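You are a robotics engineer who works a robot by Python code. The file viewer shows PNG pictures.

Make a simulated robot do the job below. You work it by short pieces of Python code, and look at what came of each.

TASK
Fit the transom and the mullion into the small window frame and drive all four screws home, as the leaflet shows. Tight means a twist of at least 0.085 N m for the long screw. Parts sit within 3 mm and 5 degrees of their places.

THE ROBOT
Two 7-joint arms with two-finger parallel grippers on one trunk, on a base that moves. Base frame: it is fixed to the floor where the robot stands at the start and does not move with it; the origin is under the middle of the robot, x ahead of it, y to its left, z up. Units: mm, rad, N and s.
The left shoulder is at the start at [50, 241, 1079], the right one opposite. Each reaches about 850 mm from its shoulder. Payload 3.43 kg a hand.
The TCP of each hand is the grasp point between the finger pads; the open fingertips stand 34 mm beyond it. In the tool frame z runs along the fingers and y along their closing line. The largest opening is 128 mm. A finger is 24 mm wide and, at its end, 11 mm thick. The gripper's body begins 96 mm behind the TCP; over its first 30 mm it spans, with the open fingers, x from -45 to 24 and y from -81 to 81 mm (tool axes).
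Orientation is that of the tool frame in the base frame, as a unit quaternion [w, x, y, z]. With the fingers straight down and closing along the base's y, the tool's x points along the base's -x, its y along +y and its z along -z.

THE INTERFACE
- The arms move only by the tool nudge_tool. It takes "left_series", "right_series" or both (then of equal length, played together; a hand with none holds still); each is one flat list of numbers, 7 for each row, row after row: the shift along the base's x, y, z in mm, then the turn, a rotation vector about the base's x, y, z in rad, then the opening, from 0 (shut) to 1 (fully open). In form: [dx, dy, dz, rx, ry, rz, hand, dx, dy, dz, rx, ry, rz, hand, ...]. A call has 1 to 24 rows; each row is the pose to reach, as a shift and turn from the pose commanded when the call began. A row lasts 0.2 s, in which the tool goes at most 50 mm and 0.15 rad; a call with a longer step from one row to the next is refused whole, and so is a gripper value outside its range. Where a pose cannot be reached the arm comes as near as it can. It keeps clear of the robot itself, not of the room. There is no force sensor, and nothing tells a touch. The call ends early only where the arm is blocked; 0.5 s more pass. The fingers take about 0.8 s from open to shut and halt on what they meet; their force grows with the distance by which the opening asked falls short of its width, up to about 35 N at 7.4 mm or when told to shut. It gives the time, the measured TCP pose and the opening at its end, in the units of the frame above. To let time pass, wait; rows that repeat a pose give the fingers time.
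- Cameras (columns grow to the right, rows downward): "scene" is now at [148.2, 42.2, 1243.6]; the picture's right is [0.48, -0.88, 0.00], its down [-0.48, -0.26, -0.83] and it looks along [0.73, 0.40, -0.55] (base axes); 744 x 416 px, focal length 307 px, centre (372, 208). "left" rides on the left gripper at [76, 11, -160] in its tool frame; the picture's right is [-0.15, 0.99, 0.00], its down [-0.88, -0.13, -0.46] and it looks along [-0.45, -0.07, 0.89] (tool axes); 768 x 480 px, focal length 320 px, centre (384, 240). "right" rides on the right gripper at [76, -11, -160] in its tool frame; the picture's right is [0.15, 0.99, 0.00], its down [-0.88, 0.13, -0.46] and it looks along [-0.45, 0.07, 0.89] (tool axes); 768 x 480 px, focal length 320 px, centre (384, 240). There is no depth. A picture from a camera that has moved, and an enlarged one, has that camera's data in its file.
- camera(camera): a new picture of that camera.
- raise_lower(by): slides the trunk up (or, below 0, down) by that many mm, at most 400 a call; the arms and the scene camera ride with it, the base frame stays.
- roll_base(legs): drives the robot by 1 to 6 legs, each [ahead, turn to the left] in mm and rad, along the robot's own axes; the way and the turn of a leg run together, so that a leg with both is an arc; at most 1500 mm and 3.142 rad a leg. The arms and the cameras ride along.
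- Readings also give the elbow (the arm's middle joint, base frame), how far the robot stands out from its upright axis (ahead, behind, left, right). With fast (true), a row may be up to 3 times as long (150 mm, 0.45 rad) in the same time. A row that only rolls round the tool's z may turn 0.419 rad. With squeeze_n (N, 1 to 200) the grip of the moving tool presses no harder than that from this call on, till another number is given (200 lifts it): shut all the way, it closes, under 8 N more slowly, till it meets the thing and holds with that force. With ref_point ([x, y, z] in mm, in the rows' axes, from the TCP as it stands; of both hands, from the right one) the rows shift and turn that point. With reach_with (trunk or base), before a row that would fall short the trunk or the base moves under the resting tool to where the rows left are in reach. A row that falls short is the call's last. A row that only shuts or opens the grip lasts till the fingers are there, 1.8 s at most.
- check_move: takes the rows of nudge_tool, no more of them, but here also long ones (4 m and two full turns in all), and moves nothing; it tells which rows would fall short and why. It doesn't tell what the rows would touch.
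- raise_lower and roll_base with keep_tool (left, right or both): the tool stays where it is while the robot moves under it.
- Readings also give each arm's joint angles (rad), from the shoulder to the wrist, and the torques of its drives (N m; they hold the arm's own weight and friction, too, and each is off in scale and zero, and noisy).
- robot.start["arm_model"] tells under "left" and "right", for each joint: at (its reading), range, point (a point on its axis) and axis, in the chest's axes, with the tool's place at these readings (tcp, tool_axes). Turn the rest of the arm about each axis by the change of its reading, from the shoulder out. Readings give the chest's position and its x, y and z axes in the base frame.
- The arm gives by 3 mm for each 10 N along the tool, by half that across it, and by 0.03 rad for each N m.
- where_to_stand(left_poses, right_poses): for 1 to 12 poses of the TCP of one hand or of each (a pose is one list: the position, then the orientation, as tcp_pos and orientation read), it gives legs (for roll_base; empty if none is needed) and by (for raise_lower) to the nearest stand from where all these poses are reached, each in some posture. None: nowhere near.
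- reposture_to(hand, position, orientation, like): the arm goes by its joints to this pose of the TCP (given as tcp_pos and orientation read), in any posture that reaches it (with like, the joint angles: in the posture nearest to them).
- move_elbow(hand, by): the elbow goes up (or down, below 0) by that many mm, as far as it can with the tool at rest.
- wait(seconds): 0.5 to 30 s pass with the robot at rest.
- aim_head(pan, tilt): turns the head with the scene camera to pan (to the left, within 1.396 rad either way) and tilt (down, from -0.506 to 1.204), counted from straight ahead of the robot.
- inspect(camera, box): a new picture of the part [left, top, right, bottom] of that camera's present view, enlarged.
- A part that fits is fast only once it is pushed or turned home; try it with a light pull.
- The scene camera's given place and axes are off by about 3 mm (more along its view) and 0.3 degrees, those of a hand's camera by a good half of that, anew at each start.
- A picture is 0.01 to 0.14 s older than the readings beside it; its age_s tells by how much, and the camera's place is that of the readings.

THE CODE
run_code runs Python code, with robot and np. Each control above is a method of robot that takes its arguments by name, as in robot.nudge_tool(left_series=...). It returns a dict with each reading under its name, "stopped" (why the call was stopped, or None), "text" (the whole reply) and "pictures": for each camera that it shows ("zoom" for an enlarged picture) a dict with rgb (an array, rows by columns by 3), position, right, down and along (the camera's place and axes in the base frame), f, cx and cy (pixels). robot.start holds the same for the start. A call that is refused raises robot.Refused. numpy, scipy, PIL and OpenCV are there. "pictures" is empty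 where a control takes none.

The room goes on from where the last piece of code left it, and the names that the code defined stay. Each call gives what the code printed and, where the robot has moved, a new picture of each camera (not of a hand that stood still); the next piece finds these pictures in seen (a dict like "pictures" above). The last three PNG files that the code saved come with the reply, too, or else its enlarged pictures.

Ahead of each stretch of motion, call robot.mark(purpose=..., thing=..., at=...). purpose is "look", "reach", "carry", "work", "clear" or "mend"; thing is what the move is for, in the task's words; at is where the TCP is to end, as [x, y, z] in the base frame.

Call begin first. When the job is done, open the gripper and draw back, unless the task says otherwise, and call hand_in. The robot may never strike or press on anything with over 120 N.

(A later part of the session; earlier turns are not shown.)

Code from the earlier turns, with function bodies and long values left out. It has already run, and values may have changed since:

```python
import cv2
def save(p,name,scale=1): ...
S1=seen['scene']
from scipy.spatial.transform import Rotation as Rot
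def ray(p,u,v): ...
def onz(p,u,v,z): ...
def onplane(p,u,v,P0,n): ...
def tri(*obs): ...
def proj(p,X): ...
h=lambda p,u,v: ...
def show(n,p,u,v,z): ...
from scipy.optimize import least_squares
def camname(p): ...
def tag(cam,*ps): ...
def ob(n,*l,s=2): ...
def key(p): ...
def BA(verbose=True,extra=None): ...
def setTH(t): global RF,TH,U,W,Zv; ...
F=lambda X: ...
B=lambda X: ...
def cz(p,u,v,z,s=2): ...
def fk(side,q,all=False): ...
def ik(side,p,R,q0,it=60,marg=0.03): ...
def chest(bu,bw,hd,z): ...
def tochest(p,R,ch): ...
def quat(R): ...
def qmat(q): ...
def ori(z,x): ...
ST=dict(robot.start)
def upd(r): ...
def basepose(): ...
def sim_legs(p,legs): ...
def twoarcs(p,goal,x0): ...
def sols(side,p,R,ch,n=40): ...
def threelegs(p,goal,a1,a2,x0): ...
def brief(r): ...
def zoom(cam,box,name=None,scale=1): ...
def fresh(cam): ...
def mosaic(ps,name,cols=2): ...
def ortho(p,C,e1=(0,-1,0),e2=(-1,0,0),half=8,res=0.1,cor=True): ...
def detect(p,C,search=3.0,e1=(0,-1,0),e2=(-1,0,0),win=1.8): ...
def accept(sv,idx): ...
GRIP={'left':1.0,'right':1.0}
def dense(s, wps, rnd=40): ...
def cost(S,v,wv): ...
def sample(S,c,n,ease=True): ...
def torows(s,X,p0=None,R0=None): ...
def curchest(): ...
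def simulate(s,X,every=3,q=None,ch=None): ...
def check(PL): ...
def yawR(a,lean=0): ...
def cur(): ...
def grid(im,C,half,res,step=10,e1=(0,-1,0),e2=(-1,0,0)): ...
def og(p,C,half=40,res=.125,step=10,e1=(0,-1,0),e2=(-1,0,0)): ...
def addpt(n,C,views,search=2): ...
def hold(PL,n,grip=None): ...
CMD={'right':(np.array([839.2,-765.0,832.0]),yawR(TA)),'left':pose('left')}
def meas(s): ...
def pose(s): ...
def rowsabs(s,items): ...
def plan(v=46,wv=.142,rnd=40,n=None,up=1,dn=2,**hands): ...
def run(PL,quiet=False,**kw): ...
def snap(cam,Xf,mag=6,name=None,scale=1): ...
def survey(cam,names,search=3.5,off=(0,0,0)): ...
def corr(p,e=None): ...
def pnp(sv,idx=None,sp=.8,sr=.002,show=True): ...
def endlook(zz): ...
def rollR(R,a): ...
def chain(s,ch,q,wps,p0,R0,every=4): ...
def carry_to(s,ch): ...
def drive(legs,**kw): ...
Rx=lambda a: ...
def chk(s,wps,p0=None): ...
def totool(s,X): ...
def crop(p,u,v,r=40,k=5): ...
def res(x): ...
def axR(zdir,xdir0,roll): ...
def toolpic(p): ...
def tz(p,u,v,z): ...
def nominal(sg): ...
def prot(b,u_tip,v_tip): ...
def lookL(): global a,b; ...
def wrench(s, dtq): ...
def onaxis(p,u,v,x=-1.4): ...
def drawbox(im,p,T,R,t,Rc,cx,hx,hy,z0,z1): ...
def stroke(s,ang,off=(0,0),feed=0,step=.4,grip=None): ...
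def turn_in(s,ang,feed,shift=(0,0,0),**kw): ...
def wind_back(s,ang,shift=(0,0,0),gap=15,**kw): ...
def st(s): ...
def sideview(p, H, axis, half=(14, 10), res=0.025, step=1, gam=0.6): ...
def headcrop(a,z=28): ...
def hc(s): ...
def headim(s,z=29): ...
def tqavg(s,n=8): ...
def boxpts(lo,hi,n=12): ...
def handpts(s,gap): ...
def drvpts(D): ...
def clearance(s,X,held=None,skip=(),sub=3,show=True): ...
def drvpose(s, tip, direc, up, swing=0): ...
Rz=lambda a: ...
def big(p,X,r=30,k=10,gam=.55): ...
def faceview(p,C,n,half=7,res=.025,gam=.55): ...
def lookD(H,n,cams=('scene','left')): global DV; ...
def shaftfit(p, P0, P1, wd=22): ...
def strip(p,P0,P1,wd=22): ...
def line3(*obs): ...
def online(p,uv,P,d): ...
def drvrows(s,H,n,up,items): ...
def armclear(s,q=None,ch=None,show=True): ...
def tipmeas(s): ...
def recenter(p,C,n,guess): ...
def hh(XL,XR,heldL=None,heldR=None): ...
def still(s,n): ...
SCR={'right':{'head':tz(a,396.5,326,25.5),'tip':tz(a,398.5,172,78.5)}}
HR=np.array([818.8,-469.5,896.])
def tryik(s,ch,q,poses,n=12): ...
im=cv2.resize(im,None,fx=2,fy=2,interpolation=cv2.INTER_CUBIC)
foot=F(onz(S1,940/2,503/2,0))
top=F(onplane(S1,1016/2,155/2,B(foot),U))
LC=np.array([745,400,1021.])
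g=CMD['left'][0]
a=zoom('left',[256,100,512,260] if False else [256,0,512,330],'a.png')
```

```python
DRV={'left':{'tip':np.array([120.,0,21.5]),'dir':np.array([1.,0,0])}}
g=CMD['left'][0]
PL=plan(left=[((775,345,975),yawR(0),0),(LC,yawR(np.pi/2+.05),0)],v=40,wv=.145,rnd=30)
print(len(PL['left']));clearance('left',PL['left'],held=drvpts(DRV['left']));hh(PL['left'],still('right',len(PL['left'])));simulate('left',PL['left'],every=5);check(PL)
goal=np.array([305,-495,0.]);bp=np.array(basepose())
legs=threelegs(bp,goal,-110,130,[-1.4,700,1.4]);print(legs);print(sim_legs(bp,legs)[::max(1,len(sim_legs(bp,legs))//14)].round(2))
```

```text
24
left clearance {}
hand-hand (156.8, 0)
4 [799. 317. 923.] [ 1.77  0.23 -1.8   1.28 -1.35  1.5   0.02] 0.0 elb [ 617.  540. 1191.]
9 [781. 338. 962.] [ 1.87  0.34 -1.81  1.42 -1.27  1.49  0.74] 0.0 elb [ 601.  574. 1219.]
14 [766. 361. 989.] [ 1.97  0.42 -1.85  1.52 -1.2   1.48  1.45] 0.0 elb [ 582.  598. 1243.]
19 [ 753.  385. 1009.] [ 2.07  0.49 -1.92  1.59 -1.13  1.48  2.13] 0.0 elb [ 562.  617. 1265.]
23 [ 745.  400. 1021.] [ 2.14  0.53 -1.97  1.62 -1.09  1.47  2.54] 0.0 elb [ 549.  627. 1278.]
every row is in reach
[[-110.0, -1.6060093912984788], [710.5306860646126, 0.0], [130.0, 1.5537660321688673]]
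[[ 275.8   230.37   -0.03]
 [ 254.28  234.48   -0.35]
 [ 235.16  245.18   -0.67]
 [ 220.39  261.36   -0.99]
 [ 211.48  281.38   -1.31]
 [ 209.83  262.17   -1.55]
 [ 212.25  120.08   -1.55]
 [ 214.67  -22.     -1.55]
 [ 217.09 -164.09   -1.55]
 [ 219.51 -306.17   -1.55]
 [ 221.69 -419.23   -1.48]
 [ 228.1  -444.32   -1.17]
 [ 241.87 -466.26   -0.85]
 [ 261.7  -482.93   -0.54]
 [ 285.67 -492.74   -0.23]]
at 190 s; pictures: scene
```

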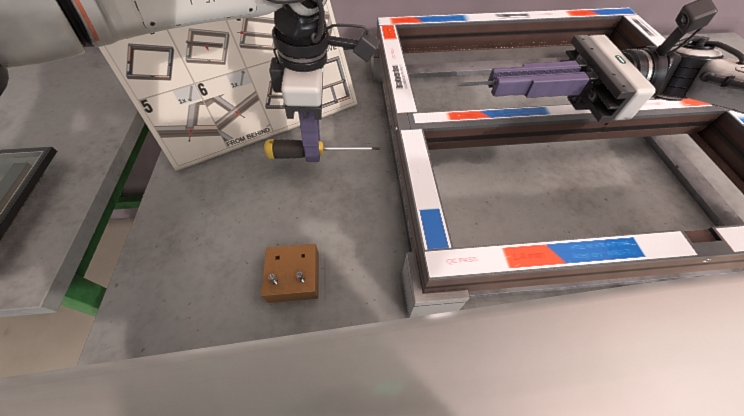

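```python
r=run(PL,quiet=True)
print(ST['left_finger_gap'],meas('left')[0],ST['left_joint angles'])
robot.mark(purpose='carry',thing='screw for the right side',at=B([818.8,-506,896]).tolist())
r=drive(legs)
```

```text
27.0 [ 746.08  400.99 1021.7 ] [2.131, 0.527, -1.965, 1.621, -1.098, 1.468, 2.538]
t 206.9 stopped None base [ 311.84 -499.6     0.01] chest z 1137.7 out [537.0, 280.0, 452.0, 579.0]
left tcp [ 782.27 -352.25 1021.4 ] z [0.002, 0.001, -1.0] x [-0.005, 1.0, 0.001] gap 27.0 elb [ 594.21 -114.3  1281.4 ]
   q [2.131, 0.527, -1.963, 1.625, -1.098, 1.468, 2.545] tq [13.11, -0.63, 5.42, -2.66, 0.07, 0.06, -0.05]
right tcp [ 791.1 -751.8 1011.5] z [0.046, 0.999, -0.002] x [-0.004, 0.003, 1.0] gap 8.3 elb [  490.91 -1019.97  1101.6 ]
   q [1.312, 1.196, -1.623, 1.363, 0.031, 1.351, -1.887] tq [10.77, 2.56, 6.78, 0.27, 0.89, 0.52, -0.17]
at 207 s; pictures: scene, right, left
```

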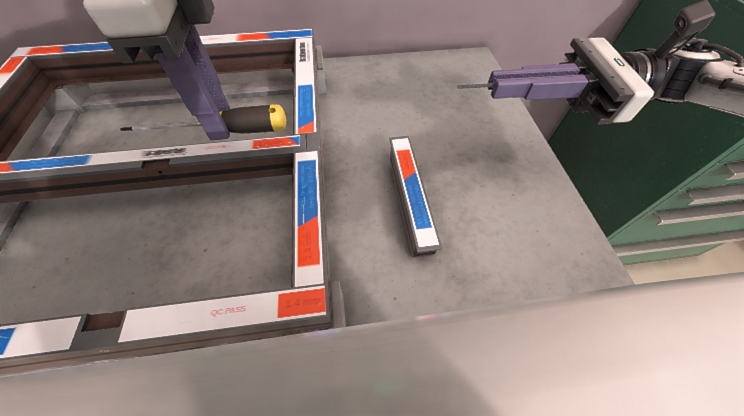

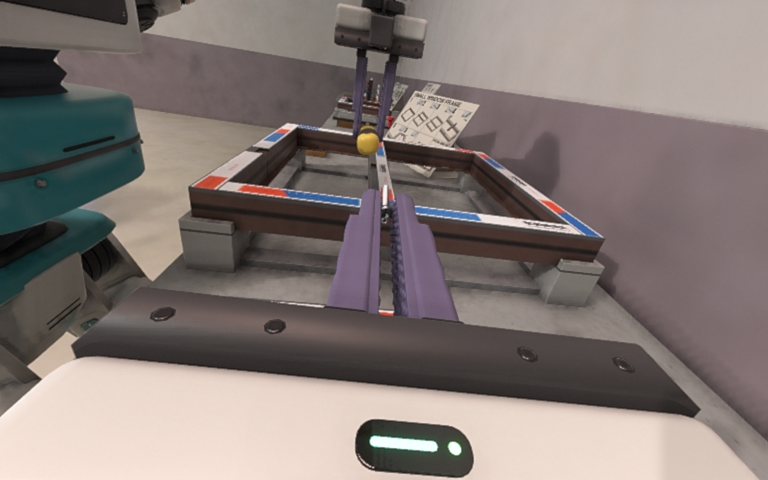

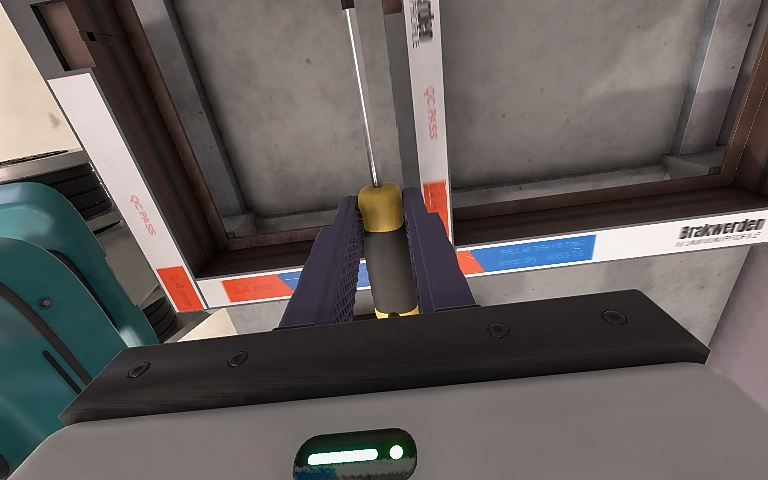

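```python
pit=np.radians(1.8)
RI=ori([0,np.cos(pit),-np.sin(pit)],[0,0,1])
def tip2tcp(s,tip,R): return np.array(tip,float)-F(R@SCR[s]['tip'])
pre=tip2tcp('right',HR+[0,-20,0],RI);print(pre)
PL=plan(right=[(pre+[0,-30,12],RI,0),(pre,RI,0)],v=36,rnd=25,dn=3)
clearance('right',PL['right']);clearance('right',np.vstack([PL['right'],rowsabs('right',[(pre+[0,63,-1.5],RI,0)])]));simulate('right',PL['right']);check(PL)
r=run(PL)
a=snap('right',HR+[0,-8,0],6,'a.png');b=snap('scene',HR+[0,-35,0],6,'b.png')
print(proj(corr(a),B(HR)),proj(corr(b),B(HR)))
```

```text
[ 818.05 -567.95  898.85]
right clearance {('hand', 'mullion'): (22.7, 8)}
right clearance {('hand', 'mullion'): (7.9, 9), ('hand', 'transom'): (23.6, 9), ('hand', 'right'): (4.1, 9)}
2 [ 802. -687.  969.] [ 1.25  1.06 -1.64  1.37  0.04  1.22 -1.96] 0.0 elb [ 527. -999. 1083.]
5 [ 816. -610.  919.] [ 1.18  0.85 -1.65  1.3   0.04  1.1  -2.04] 0.0 elb [ 567. -959. 1053.]
8 [ 818. -568.  899.] [ 1.15  0.76 -1.65  1.28  0.04  1.03 -2.07] 0.0 elb [ 583. -937. 1038.]
every row is in reach
t 209.2 stopped None base [ 311.75 -499.57    0.01] chest z 1137.9 out [567.0, 280.0, 452.0, 504.0]
left tcp [ 782.32 -352.06 1021.7 ] z [0.002, 0.001, -1.0] x [-0.005, 1.0, 0.001] gap 27.0 elb [ 598.57 -114.01 1280.1 ]
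   q [2.131, 0.527, -1.963, 1.625, -1.098, 1.468, 2.543] tq [12.79, -0.49, 5.36, -2.43, 0.03, -0.01, 0.01]
right tcp [ 816.28 -567.71  899.4 ] z [0.004, 0.999, -0.033] x [-0.001, 0.033, 0.999] gap 8.3 elb [ 580.43 -939.87 1034.8 ]
   q [1.143, 0.766, -1.649, 1.297, 0.038, 1.016, -2.073] tq [13.52, 2.04, 6.76, 1.1, 0.7, 0.58, -0.06]
  > right joints allow a turn about the tool's z of: [5.411, -1.396]
right meas-cmd [-1.77  0.24  0.55] [-1.12 -1.49 -3.88]
[385.93 220.58] [244.29 220.75]
at 209 s; pictures: scene, right, a.png, b.png
```

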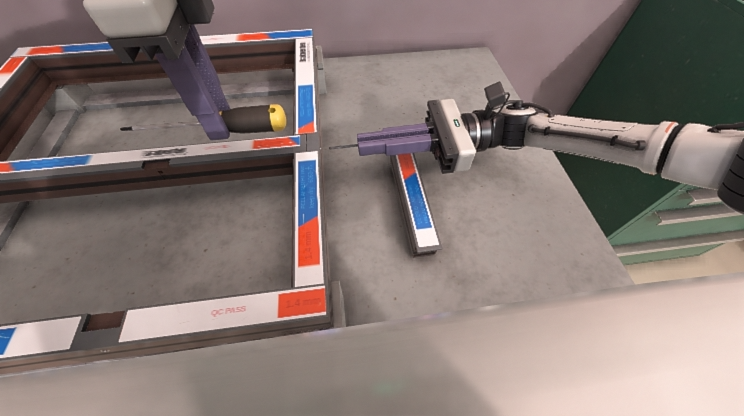

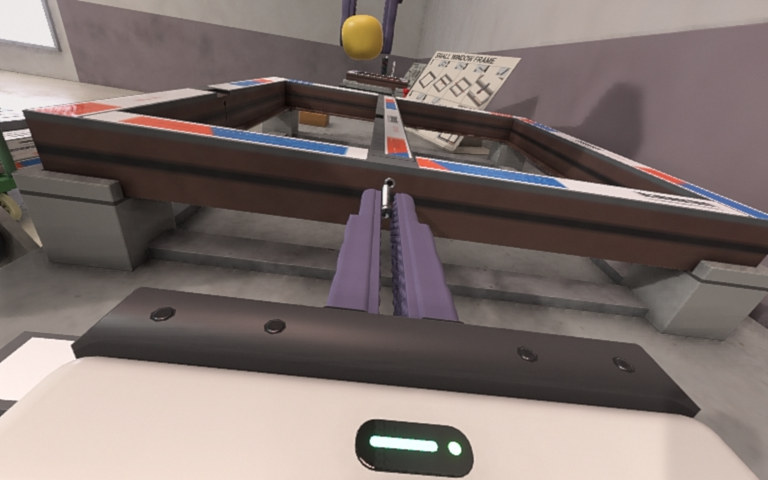

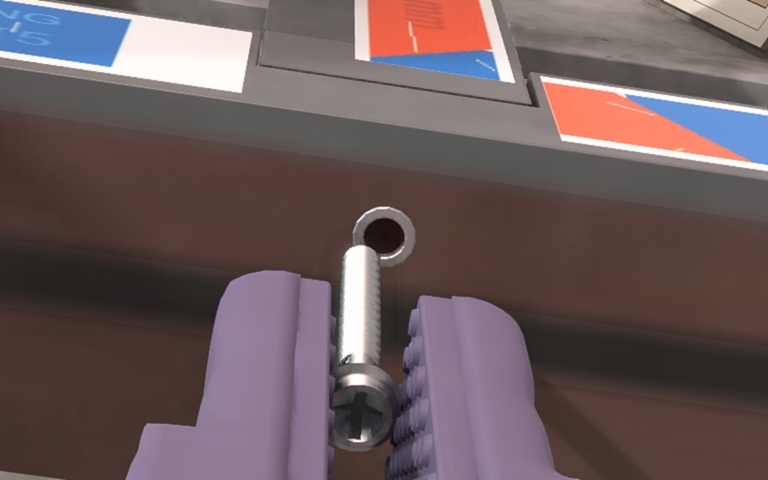

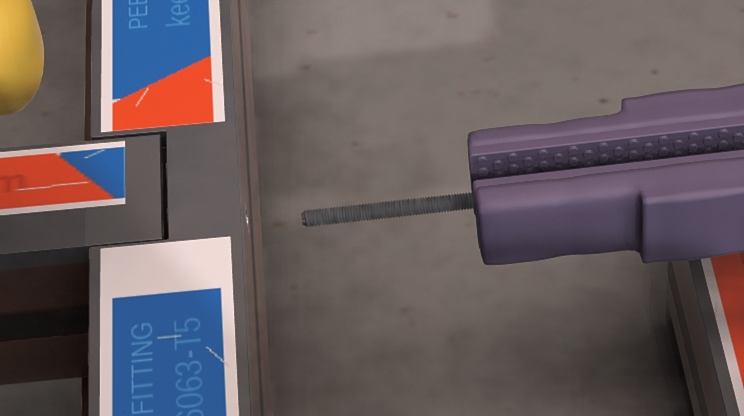

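```python
T,R=meas('right');Rf=RF.T@R
tipS=F(onplane(corr(b),302.5,219,B(HR),U));holeS=F(onplane(corr(b),247,220,B(HR),U));print('scene tip',tipS,'hole',holeS,'diff',holeS-tipS)
dist=(holeS-tipS)[1]
tipT=tz(a,361.5,262,78.5);print('tip tool',tipT,SCR['right']['tip'],proj(toolpic(a),SCR['right']['tip']))
for dz in(-1,0,1):
    hT=tz(a,384,236.5,78.5+dist+dz);print(hT,'frame offset hole-tip',Rf@(hT-SCR['right']['tip']))
print('cmd',CMD['right'][0],'meas',T,'tip meas',T+Rf@SCR['right']['tip'])
```

```text
scene tip [ 818.8  -485.5   894.57] hole [ 818.8  -470.28  896.19] diff [ 0.   15.22  1.63]
tip tool [-0.41  0.62 78.5 ] [-0.39  0.75 78.5 ] [362.5 262. ]
[-0.9   3.89 92.72] frame offset hole-tip [ 3.19 14.18 -0.97]
[-1.2   3.95 93.72] frame offset hole-tip [ 3.26 15.17 -1.3 ]
[-1.5   4.02 94.72] frame offset hole-tip [ 3.33 16.16 -1.64]
cmd [ 818.05 -567.95  898.85] meas [ 816.28 -567.71  899.4 ] tip meas [ 817.34 -489.27  896.46]
at 209 s; pictures: none, as the robot has not moved
```

```python
g=CMD['right'][0];d=np.array([3.3,12.5,-1.5])
r=run({'right':rowsabs('right',[(g+d*[.8,.5,.8],None,0),(g+d,None,0)])})
def lookR():
    global a,b
    a=snap('right',HR+[0,-8,0],6);b=snap('scene',HR+[0,-20,0],6)
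    mosaic([big(a,HR+[0,-4,0],60,5),big(b,HR+[0,-6,0],50,6)],'a.png')
lookR();print('tip px',proj(toolpic(a),SCR['right']['tip']))
```

```text
t 209.9 stopped None base [ 311.75 -499.57    0.01] chest z 1137.9 out [571.0, 280.0, 452.0, 496.0]
left tcp [ 782.23 -352.03 1021.4 ] z [0.002, 0.001, -1.0] x [-0.005, 1.0, 0.001] gap 27.0 elb [ 598.57 -114.01 1280.1 ]
   q [2.129, 0.527, -1.963, 1.625, -1.098, 1.468, 2.543] tq [13.04, -0.25, 5.53, -2.52, 0.03, 0.0, -0.02]
right tcp [ 818.54 -553.47  897.1 ] z [0.002, 0.999, -0.035] x [-0.001, 0.035, 0.999] gap 8.3 elb [ 586.1 -931.1 1036.2]
   q [1.138, 0.733, -1.642, 1.281, 0.035, 0.998, -2.07] tq [14.74, 2.49, 6.68, 1.49, 0.67, 0.58, -0.04]
  > right joints allow a turn about the tool's z of: [5.411, -1.396]
right meas-cmd [-2.8   1.97 -0.25] [-3.09 -1.18 -1.9 ]
tip px [380.5 244. ]
at 210 s; pictures: scene, right, a.png
```

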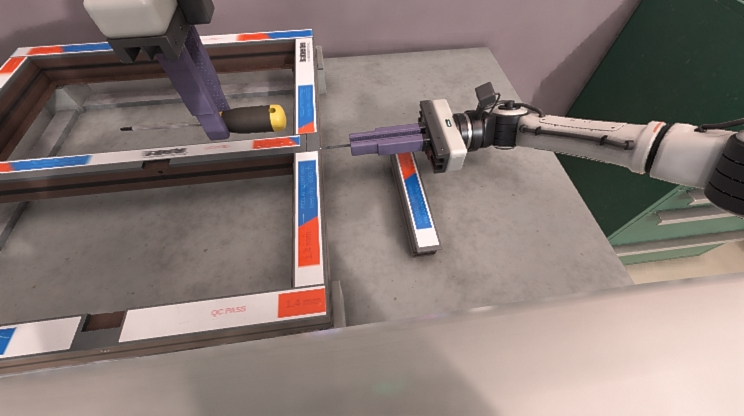

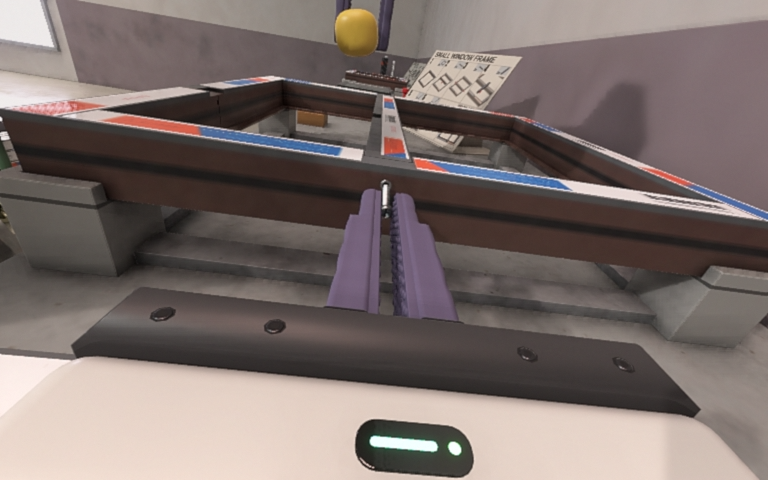

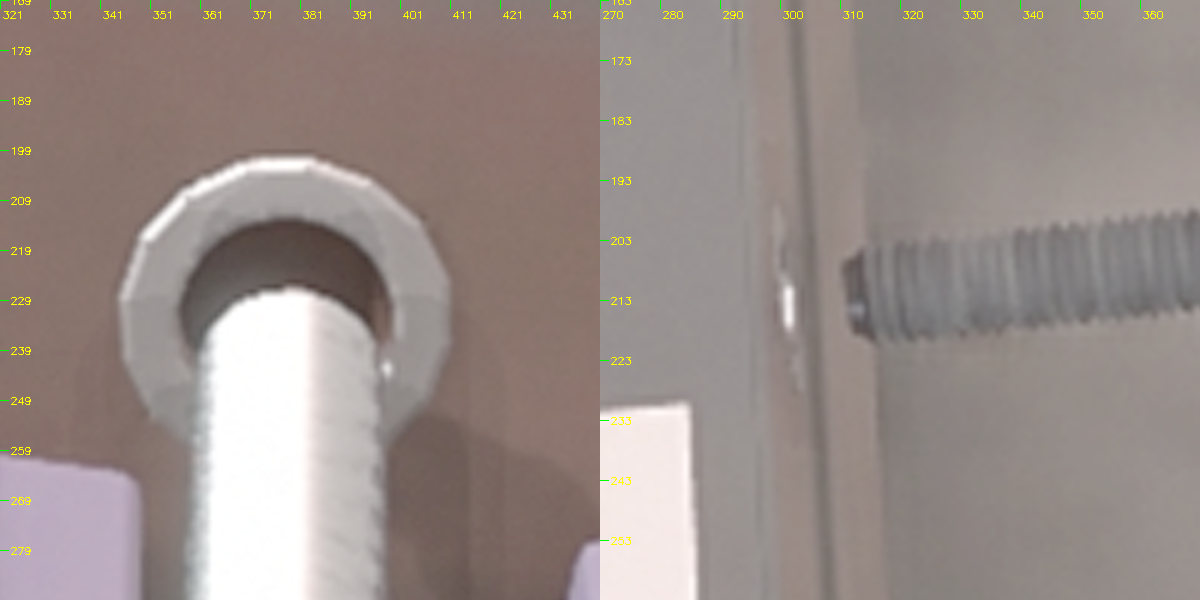

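```python
g=CMD['right'][0];tq0=np.array(ST['right_joint torques'])
r=run({'right':rowsabs('right',[(g+[0,3,.3],None,0),(g+[0,7,.3],None,0),(g+[0,15,0],None,0)])})
print(wrench('right',np.array(ST['right_joint torques'])-tq0))
a=snap('right',HR+[0,-15,0],6,'a.png');b=snap('scene',HR+[0,-30,0],6,'b.png')
```

```text
t 210.9 stopped None base [ 311.77 -499.48    0.01] chest z 1137.9 out [571.0, 280.0, 452.0, 491.0]
left tcp [ 782.28 -351.84 1021.4 ] z [0.002, 0.001, -1.0] x [-0.005, 1.0, 0.001] gap 27.0 elb [ 598.57 -114.01 1280.1 ]
   q [2.131, 0.527, -1.963, 1.625, -1.098, 1.468, 2.543] tq [13.03, 0.01, 5.66, -2.5, 0.06, -0.01, -0.03]
right tcp [ 818.84 -539.92  897.8 ] z [0.004, 0.999, -0.033] x [-0.001, 0.033, 0.999] gap 8.3 elb [ 592.13 -925.05 1030.  ]
   q [1.136, 0.712, -1.637, 1.292, 0.031, 0.965, -2.065] tq [14.41, 2.44, 6.7, 1.72, 0.72, 0.54, -0.07]
  > right joints allow a turn about the tool's z of: [5.411, -1.396]
right meas-cmd [-2.51  0.53  0.45] [-1.12 -1.49 -3.88]
[0.15 0.54 0.01]
at 211 s; pictures: scene, right, a.png, b.png
```

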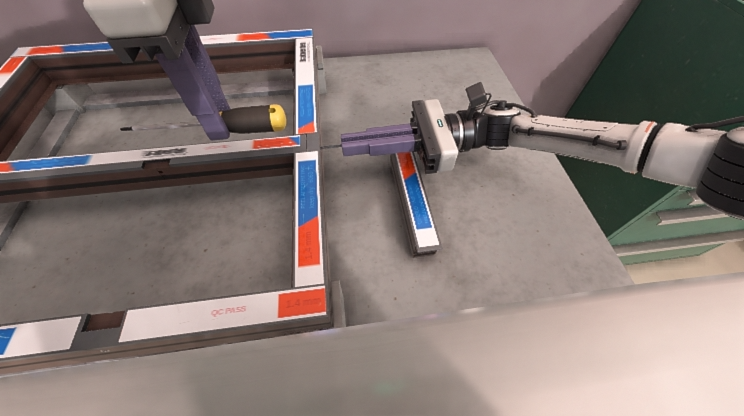

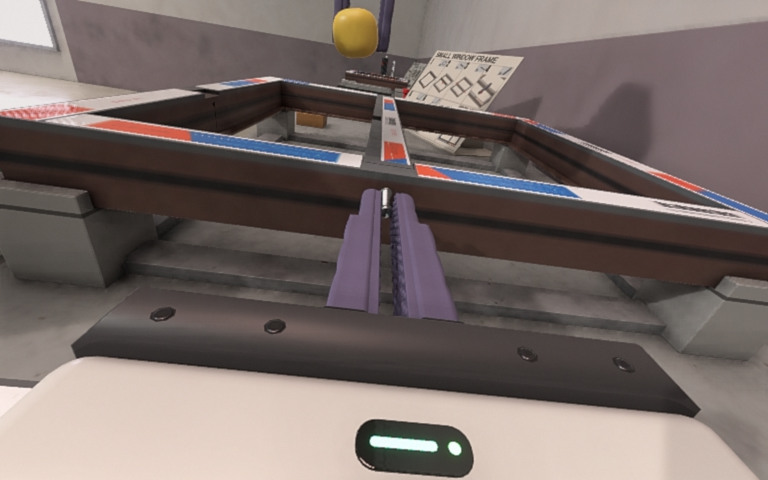

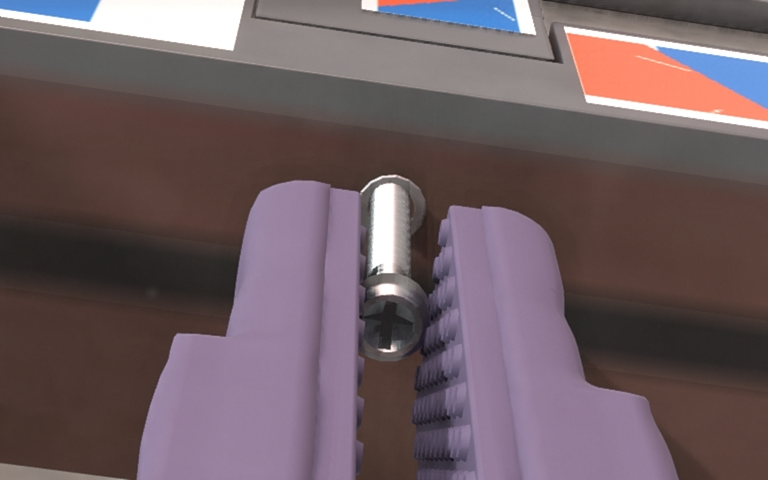

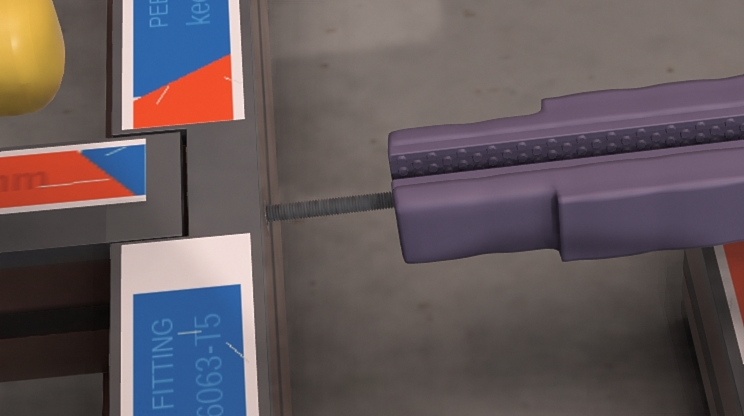

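```python
g=CMD['right'][0];tq0=np.array(ST['right_joint torques'])
r=run({'right':rowsabs('right',[(g+[0,d,-1.5*d/31],None,0) for d in(6,14,22,28,31.5)])})
print(wrench('right',np.array(ST['right_joint torques'])-tq0))
a=snap('right',HR+[0,-8,0],6,'a.png');b=snap('scene',HR+[0,-30,0],6,'b.png')
```

```text
t 212.1 stopped None base [ 311.94 -499.63    0.01] chest z 1137.9 out [571.0, 280.0, 452.0, 477.0]
left tcp [ 782.42 -352.09 1021.4 ] z [0.002, 0.001, -1.0] x [-0.005, 1.0, 0.001] gap 27.0 elb [ 598.57 -114.01 1280.1 ]
   q [2.131, 0.527, -1.963, 1.625, -1.098, 1.468, 2.543] tq [13.09, -0.06, 5.54, -2.58, 0.03, 0.02, -0.03]
right tcp [ 819.03 -509.88  895.5 ] z [0.003, 1.0, -0.031] x [-0.001, 0.031, 1.0] gap 8.3 elb [ 598.22 -908.38 1024.  ]
   q [1.126, 0.651, -1.623, 1.293, 0.023, 0.902, -2.061] tq [14.65, 1.25, 6.96, 1.86, 0.72, 1.09, -0.03]
  > right joints allow a turn about the tool's z of: [5.585, -1.396]
right meas-cmd [-2.31 -0.93 -0.33] [ 0.03 -0.63 -3.04]
[-1.58 -0.23  1.05]
at 212 s; pictures: scene, right, a.png, b.png
```

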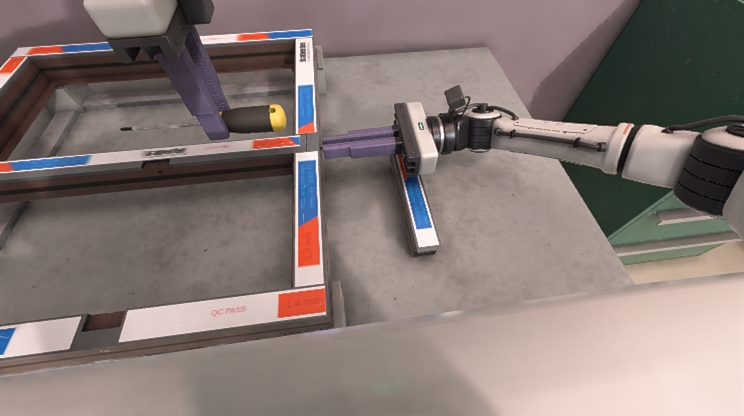

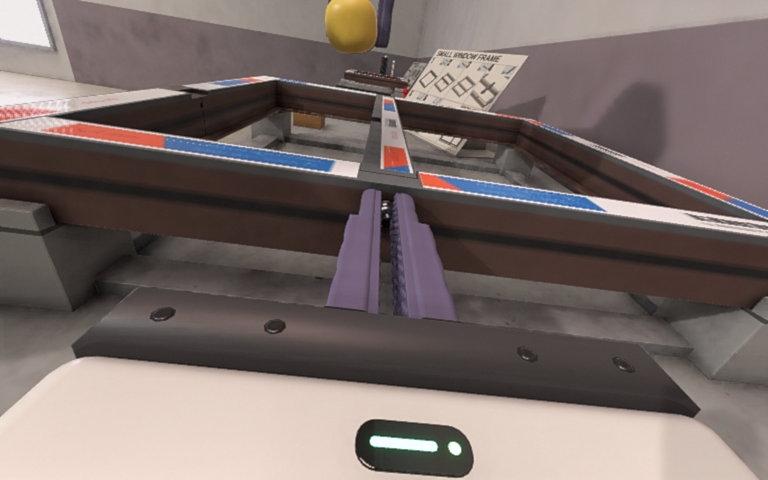

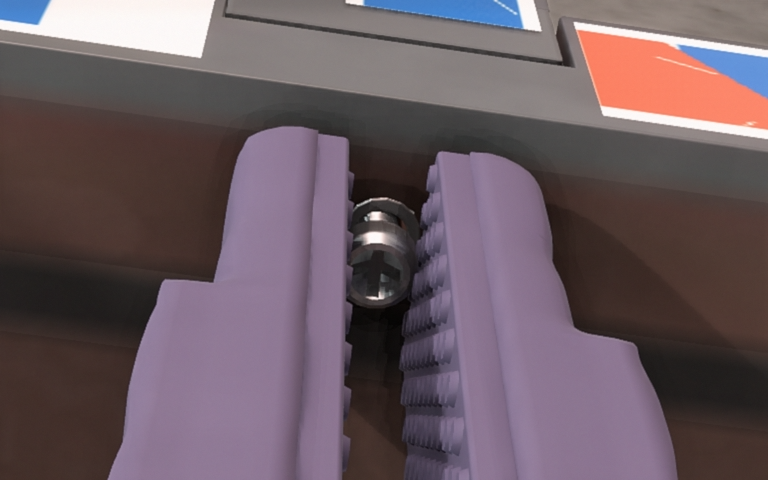

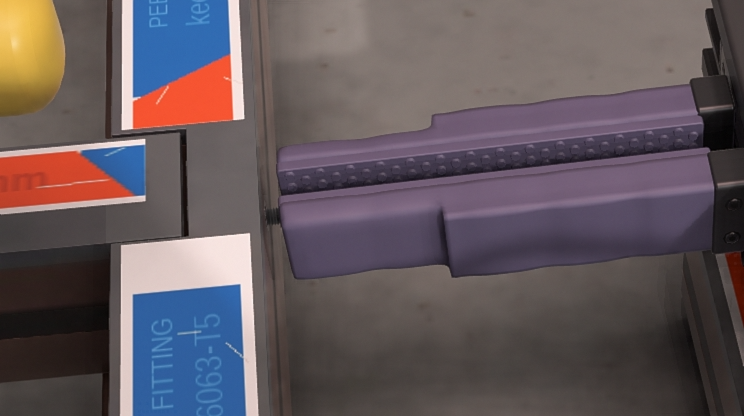

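```python
TL,RLm=meas('left');dirD=F(RLm@DRV['left']['dir']);tipD=TL+F(RLm@DRV['left']['tip']);print(tipD,dirD)
grip=tipD-dirD*171;RG=ori(dirD,[0,0,1]);print(grip)
robot.mark(purpose='reach',thing='screwdriver',at=B(grip).tolist())
g=CMD['right'][0]
old=GRIP['right'];GRIP['right']=20/128
PL=plan(right=[(g+[0,-16,12],None,22),(grip-dirD*105+[8,0,-25],RG,40),(grip-dirD*70,RG,46)],v=34,rnd=18)
GRIP['right']=old
X=np.vstack([rowsabs('right',[(None,None,20)]),PL['right']]);PL={'right':X}
print(len(X));clearance('right',X);hh(still('left',len(X)),X);simulate('right',X);check(PL)
chk('right',[(grip-dirD*70,RG),(grip,RG)])
```

```text
[ 781.82 -232.06 1000.04] [-0.01  1.    0.  ]
[ 782.73 -403.06  999.84]
7
right clearance {('hand', 'right'): (8.1, 0), ('hand', 'mullion'): (6.4, 0)}
hand-hand (78.0, 6)
2 [ 810. -519.  933.] [ 1.18  0.73 -1.62  1.42  0.03  0.87 -2.01] 0.0 elb [ 591. -930. 1044.]
5 [ 785. -481.  994.] [ 1.27  0.76 -1.61  1.63  0.04  0.69 -1.93] 0.0 elb [ 594. -937. 1066.]
6 [ 783. -473. 1000.] [ 1.28  0.75 -1.6   1.65  0.04  0.66 -1.92] 0.0 elb [ 597. -934. 1067.]
every row is in reach
every row is in reach
at 212 s; pictures: scene
```

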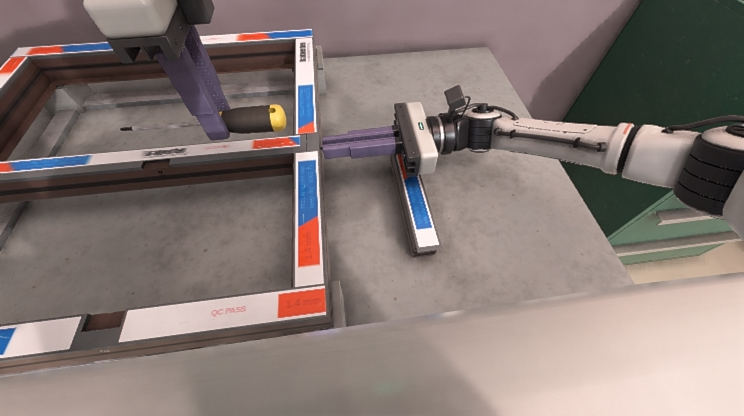

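```python
print(X[:,:3].round(1))
r=run(PL)
a=snap('right',tipD-dirD*110,3,'a.png');b=snap('scene',tipD-dirD*125,3.2,'b.png');c=snap('scene',HR+[0,-8,0],6,'c.png')
```

```text
[[ 821.3 -508.9  895.8]
 [ 820.5 -519.3  905.9]
 [ 810.  -518.6  933. ]
 [ 798.2 -511.9  959.4]
 [ 788.7 -496.7  982.6]
 [ 785.  -481.   994.1]
 [ 783.1 -473.1  999.8]]
t 214.5 stopped None base [ 311.42 -499.27    0.01] chest z 1138.6 out [537.0, 280.0, 452.0, 501.0]
left tcp [ 782.23 -352.03 1021.6 ] z [0.002, 0.001, -1.0] x [-0.005, 1.0, 0.001] gap 27.0 elb [ 598.57 -114.01 1280.1 ]
   q [2.129, 0.529, -1.965, 1.625, -1.1, 1.466, 2.545] tq [13.42, -0.18, 5.52, -2.6, 0.02, 0.02, 0.0]
right tcp [ 781.89 -472.84 1001.7 ] z [-0.0, 1.0, -0.0] x [-0.002, 0.0, 1.0] gap 48.9 elb [ 596.42 -932.13 1071.3 ]
   q [1.295, 0.747, -1.63, 1.656, 0.075, 0.656, -1.951] tq [13.18, 1.45, 7.71, 1.37, 0.53, 0.61, -0.14]
  > right joints allow a turn about the tool's z of: [5.585, -1.92]
right meas-cmd [-1.2   0.22  1.94] [-1.47 -1.98 -5.25]
at 215 s; pictures: scene, right, a.png, b.png, c.png
```

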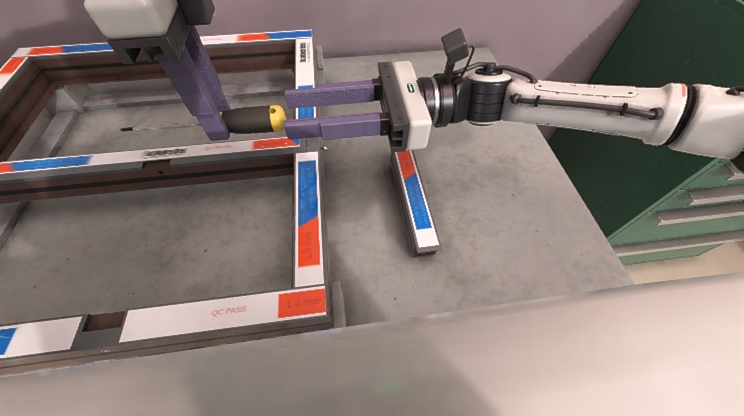

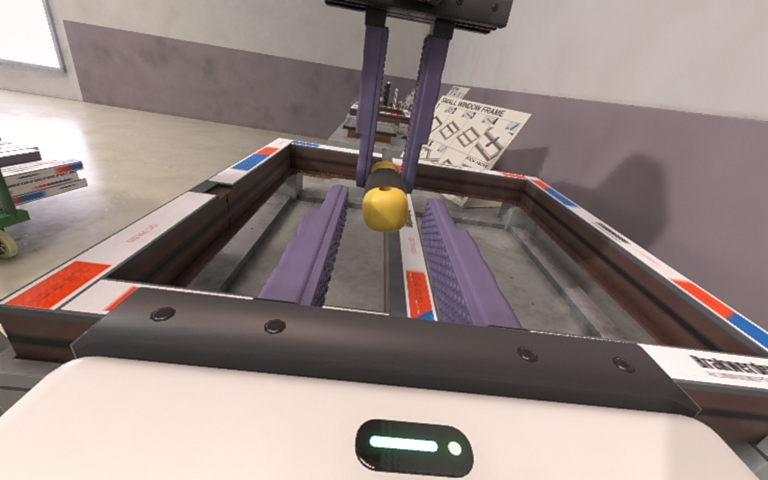

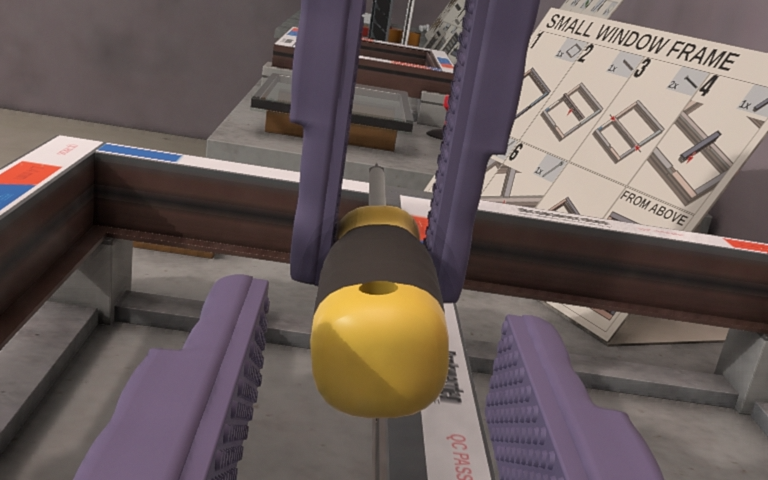

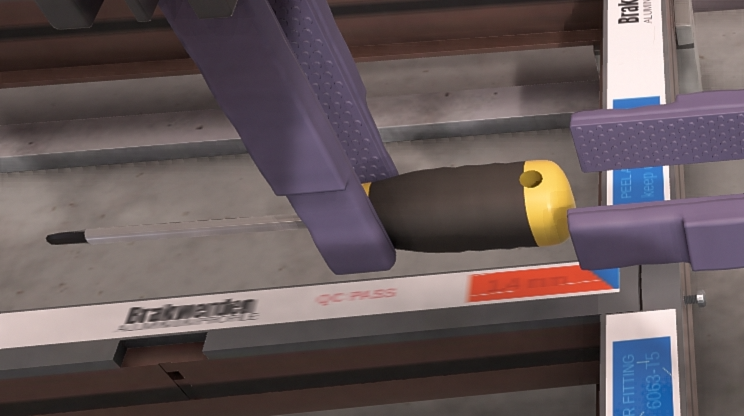

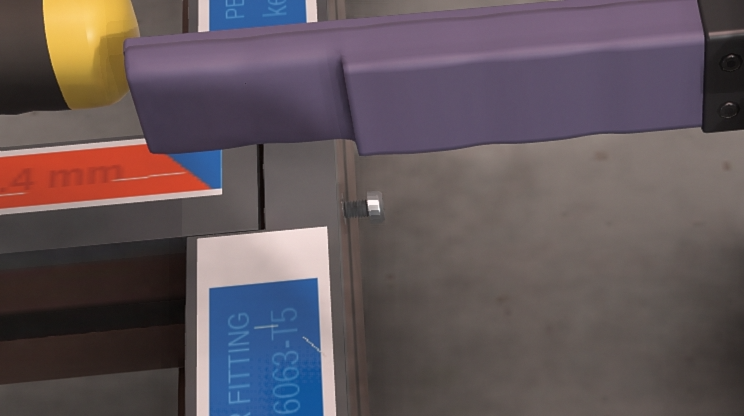

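```python
def intool(p,s):
    # a camera picture expressed in hand s's tool frame (by the readings)
    q=corr(p);T,R=meas(s);T=B(T);o=dict(q)
    o['position']=R.T@(q['position']-T)
    for k in('right','down','along'): o[k]=R.T@q[k]
    return o
def register(q,pairs):
    def res(t):
        o=dict(q);o['position']=q['position']+t
        return np.concatenate([(proj(o,np.array(X,float))-uv)/.5 for X,uv in pairs]+[t/3])
    s=least_squares(res,np.zeros(3));o=dict(q);o['position']=q['position']+s.x;print('reg',s.x,(res(s.x)[:-3]*.5).round(1));return o
b=snap('scene',tipD-dirD*195,6,'b.png');b2=snap('scene',tipD-dirD*45,6,'c.png');a=snap('right',tipD-dirD*130,6,'a.png')
g2=(ST['right_finger_gap']+1.6)/2
qb=intool(b,'right');print([proj(qb,np.array(x)).round(1) for x in([11.94,g2,31],[-11.94,g2,31],[11.94,-g2,31])])
```

```text
[array([430.6,  79.7]), array([454.3, 168.3]), array([426.1, 234.1])]
at 215 s; pictures: b.png, c.png, a.png
```

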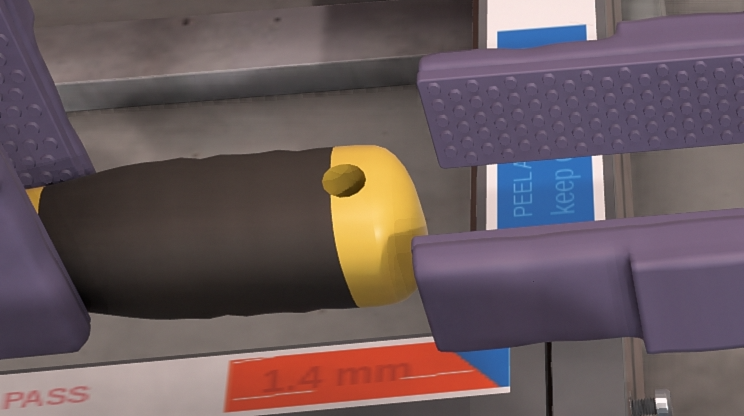

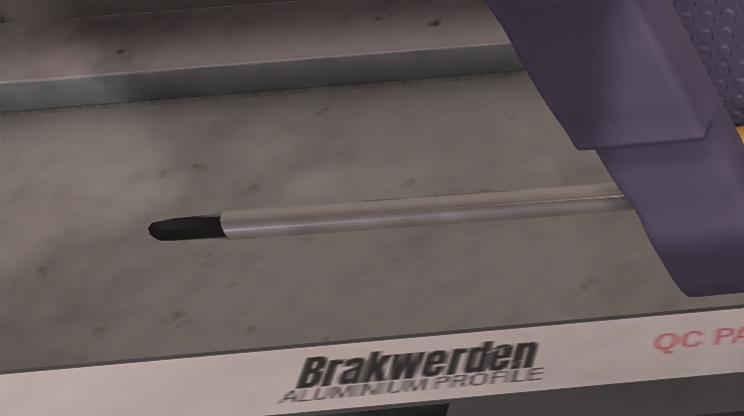

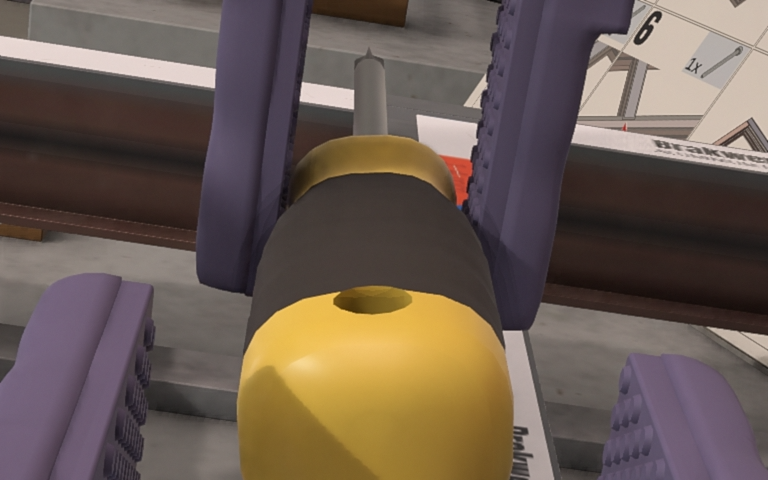

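```python
def shifted(q,t):
    o=dict(q);o['position']=q['position']+t;return o
def axplane(rays):
    o=rays[0][0];D=np.array([d for _,d in rays]);n=np.linalg.svd(D)[2][-1];print('plane res mrad',(D@n*1000).round(2));return n,n@o
def axis_at(pl1,pl2,z):
    A=np.array([pl1[0][:2],pl2[0][:2]]);b_=np.array([pl1[1]-pl1[0][2]*z,pl2[1]-pl2[0][2]*z]);return np.append(np.linalg.solve(A,b_),z)
qb=register(intool(b,'right'),[([11.94,g2,31],(417,82)),([-11.94,g2,31],(441,168)),([11.94,-g2,31],(414,237))])
t=qb['position']-intool(b,'right')['position'];qb2=shifted(intool(b2,'right'),t)
pl1=axplane([ray(qb,345,227),ray(qb,200,237.5),ray(qb2,230,224.5),ray(qb2,615,197),ray(qb2,148,230)])
qa=toolpic(a);pl2=axplane([ray(qa,369.5,52),ray(qa,370.5,130),ray(qa,375,410)])
for z in(50,90,150,240): print(axis_at(pl1,pl2,z))
tp=onplane(qb2,148,230,[0,axis_at(pl1,pl2,240)[1],0],np.array([0,1.,0]));print('tip',tp,tri((qb2,148,230),(qa,369.5,50)))
print('butt',onplane(qb,428,222,[0,0,0],np.array([0,1.,0])),'yellow edge',onplane(qb,345,227,[0,0,0],np.array([0,1.,0])))
```

```text
reg [ 0.27 -0.14 -2.86] [ 0.8 -0.6  1.   1.9 -1.6 -1.1]
plane res mrad [ 0.06  0.08 -0.03 -0.27  0.16]
plane res mrad [-0.05  0.06 -0.01]
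[-5.7   0.72 50.  ]
[-4.87  0.51 90.  ]
[ -3.63   0.2  150.  ]
[ -1.76  -0.27 240.  ]
tip [ -1.67  -0.27 238.72] (array([ -1.09,  -0.54, 238.4 ]), array([0.28, 0.28]))
butt [-5.65  0.   32.3 ] yellow edge [-5.07  0.   50.21]
at 215 s; pictures: none, as the robot has not moved
```

```python
p,R=CMD['right']
Rg=R@Rot.from_rotvec([0.005,0.022,0]).as_matrix();print((R.T@Rg)[:,2])
pg=p+F(R@np.array([-5.2,0.6,67.5]));dz=F(Rg[:,2])
X=rowsabs('right',[(pg-dz*d,Rg,g_) for d,g_ in((56,46),(36,46),(16,44),(4,42),(0,42))]);hh(still('left',len(X)),X)
r=run({'right':X})
b=snap('scene',tipD-dirD*195,6,'b.png');b2=snap('scene',tipD-dirD*45,6,'c.png');a=snap('right',tipD-dirD*110,4,'a.png')
g2=(ST['right_finger_gap']+1.6)/2
qb=intool(b,'right');print([proj(qb,np.array(x)).round(1) for x in([11.94,g2,31],[-11.94,g2,31],[11.94,-g2,31])])
```

```text
[ 0.02 -0.    1.  ]
hand-hand (11.7, 4)
t 215.8 stopped None base [ 311.39 -499.36    0.01] chest z 1138.6 out [537.0, 280.0, 452.0, 452.0]
left tcp [ 782.2  -352.13 1021.5 ] z [0.002, 0.001, -1.0] x [-0.005, 1.0, 0.001] gap 27.0 elb [ 598.57 -114.01 1280.1 ]
   q [2.129, 0.527, -1.965, 1.625, -1.1, 1.466, 2.545] tq [12.93, 0.32, 5.47, -2.54, 0.05, 0.01, -0.02]
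right tcp [ 782.17 -405.96  993.2 ] z [-0.012, 1.0, 0.02] x [0.001, -0.02, 1.0] gap 42.0 elb [ 622.38 -888.33 1052.4 ]
   q [1.244, 0.564, -1.592, 1.578, 0.065, 0.569, -1.96] tq [13.95, 1.05, 7.72, 1.78, 0.52, 0.41, -0.17]
  > right joints allow a turn about the tool's z of: [5.585, -1.745]
right meas-cmd [-1.17 -0.41 -1.44] [-2.84  1.05  1.92]
[array([130.9, 145.4]), array([166.5, 231.4]), array([111. , 280.9])]
at 216 s; pictures: scene, right, b.png, c.png, a.png
```

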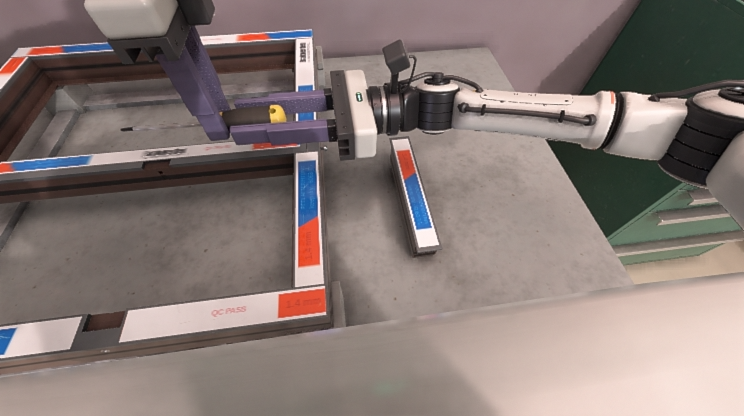

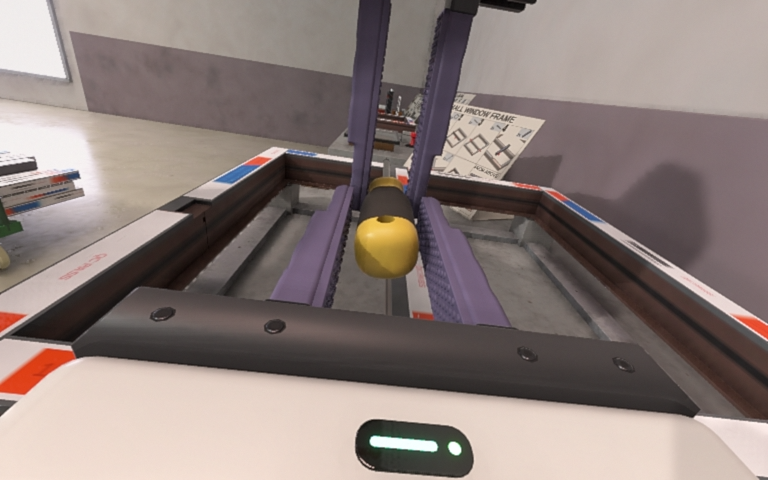

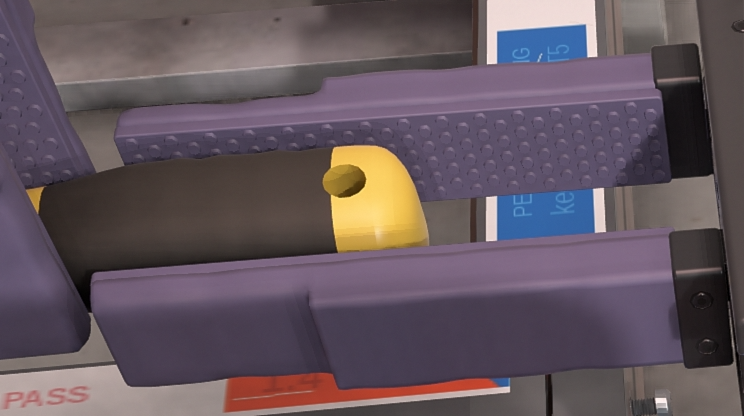

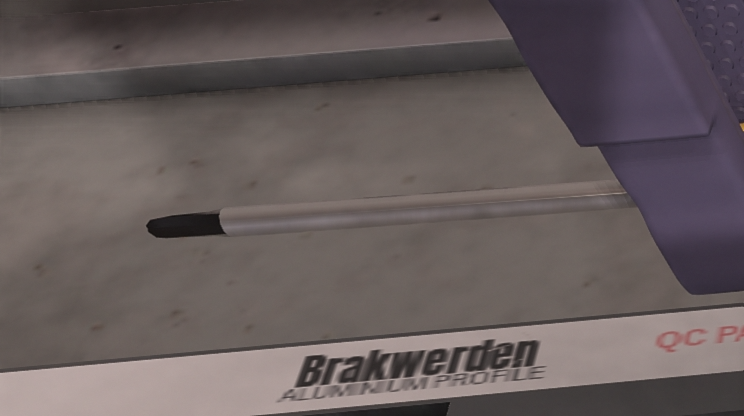

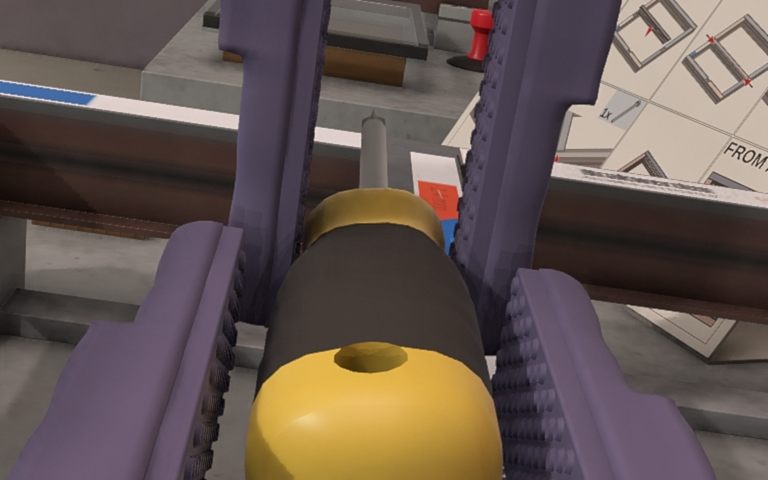

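```python
qb=register(intool(b,'right'),[([11.94,g2,31],(114,139)),([11.94,-g2,31],(93,273))])
t=qb['position']-intool(b,'right')['position'];qb2=shifted(intool(b2,'right'),t)
print('finger roots',onplane(qb,661,96,[0,g2,0],np.array([0,1.,0])),onplane(qb,668,229,[0,-g2,0],np.array([0,1.,0])))
pl1=axplane([ray(qb,345,227),ray(qb,200,237.5),ray(qb2,228,221.5),ray(qb2,613,194),ray(qb2,146,227)])
qa=toolpic(a);pl2=axplane([ray(qa,373.3,112),ray(qa,373.5,185),ray(qa,373.8,455)])
for z in(-20,0,31,171): print(axis_at(pl1,pl2,z))
print('tip',onplane(qb2,146,227,[0,axis_at(pl1,pl2,171)[1],0],np.array([0,1.,0])),tri((qb2,146,227),(qa,373.3,110)))
print(tz(a,373.3,110,171))
```

```text
reg [ 0.11 -2.9  -3.93] [-0.  -0.3  0.   0.3]
finger roots [ 12.82  21.8  -89.39] [ 11.67 -21.8  -88.1 ]
plane res mrad [ 0.06  0.06 -0.03 -0.23  0.14]
plane res mrad [-0.03  0.04 -0.01]
[  0.97  -0.09 -20.  ]
[1.   0.03 0.  ]
[ 1.04  0.21 31.  ]
[  1.22   1.03 171.  ]
tip [  1.33   1.03 172.43] (array([  1.73,   0.83, 172.22]), array([0.19, 0.19]))
[  2.16   0.88 171.  ]
at 216 s; pictures: none, as the robot has not moved
```

```python
p,R=CMD['right'];Rg=R@Rot.from_rotvec([-0.005,0.002,0]).as_matrix();pg=p+F(R@np.array([1.5,0,0]))
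XR=rowsabs('right',[(pg,Rg,42),(pg,Rg,42),(pg,Rg,0),(pg,Rg,0),(pg,Rg,0)])
r=run({'right':XR},quiet=True);print('right gap',ST['right_finger_gap'])
assert 28<ST['right_finger_gap']<35
robot.mark(purpose='clear',thing='screwdriver',at=ST['left_tcp_pos'])
r=run({'left':rowsabs('left',[(None,None,52),(None,None,52)])})
b=snap('scene',tipD-dirD*195,6,'b.png');b2=snap('scene',tipD-dirD*45,6,'c.png');a=snap('right',tipD-dirD*110,4,'a.png')
```

```text
right gap 32.5
t 218.5 stopped None base [ 311.42 -499.27    0.01] chest z 1138.6 out [537.0, 280.0, 452.0, 452.0]
left tcp [ 782.23 -352.03 1021.5 ] z [0.002, 0.001, -1.0] x [-0.005, 1.0, 0.001] gap 51.8 elb [ 598.57 -114.01 1280.1 ]
   q [2.129, 0.529, -1.965, 1.625, -1.1, 1.466, 2.545] tq [12.78, -0.5, 5.13, -2.45, 0.05, 0.01, -0.02]
right tcp [ 781.55 -405.26  996.3 ] z [-0.004, 1.0, 0.021] x [0.003, -0.021, 1.0] gap 32.5 elb [ 622.14 -887.74 1049.2 ]
   q [1.246, 0.569, -1.588, 1.592, 0.065, 0.552, -1.958] tq [14.93, 0.98, 8.11, 1.73, 0.6, 0.62, -0.1]
  > left joints allow a turn about the tool's z of: [5.585, -0.698]
left meas-cmd [-0.04  0.22  0.1 ] [ 0. -0. -0.]
at 219 s; pictures: scene, right, left, b.png, c.png, a.png
```

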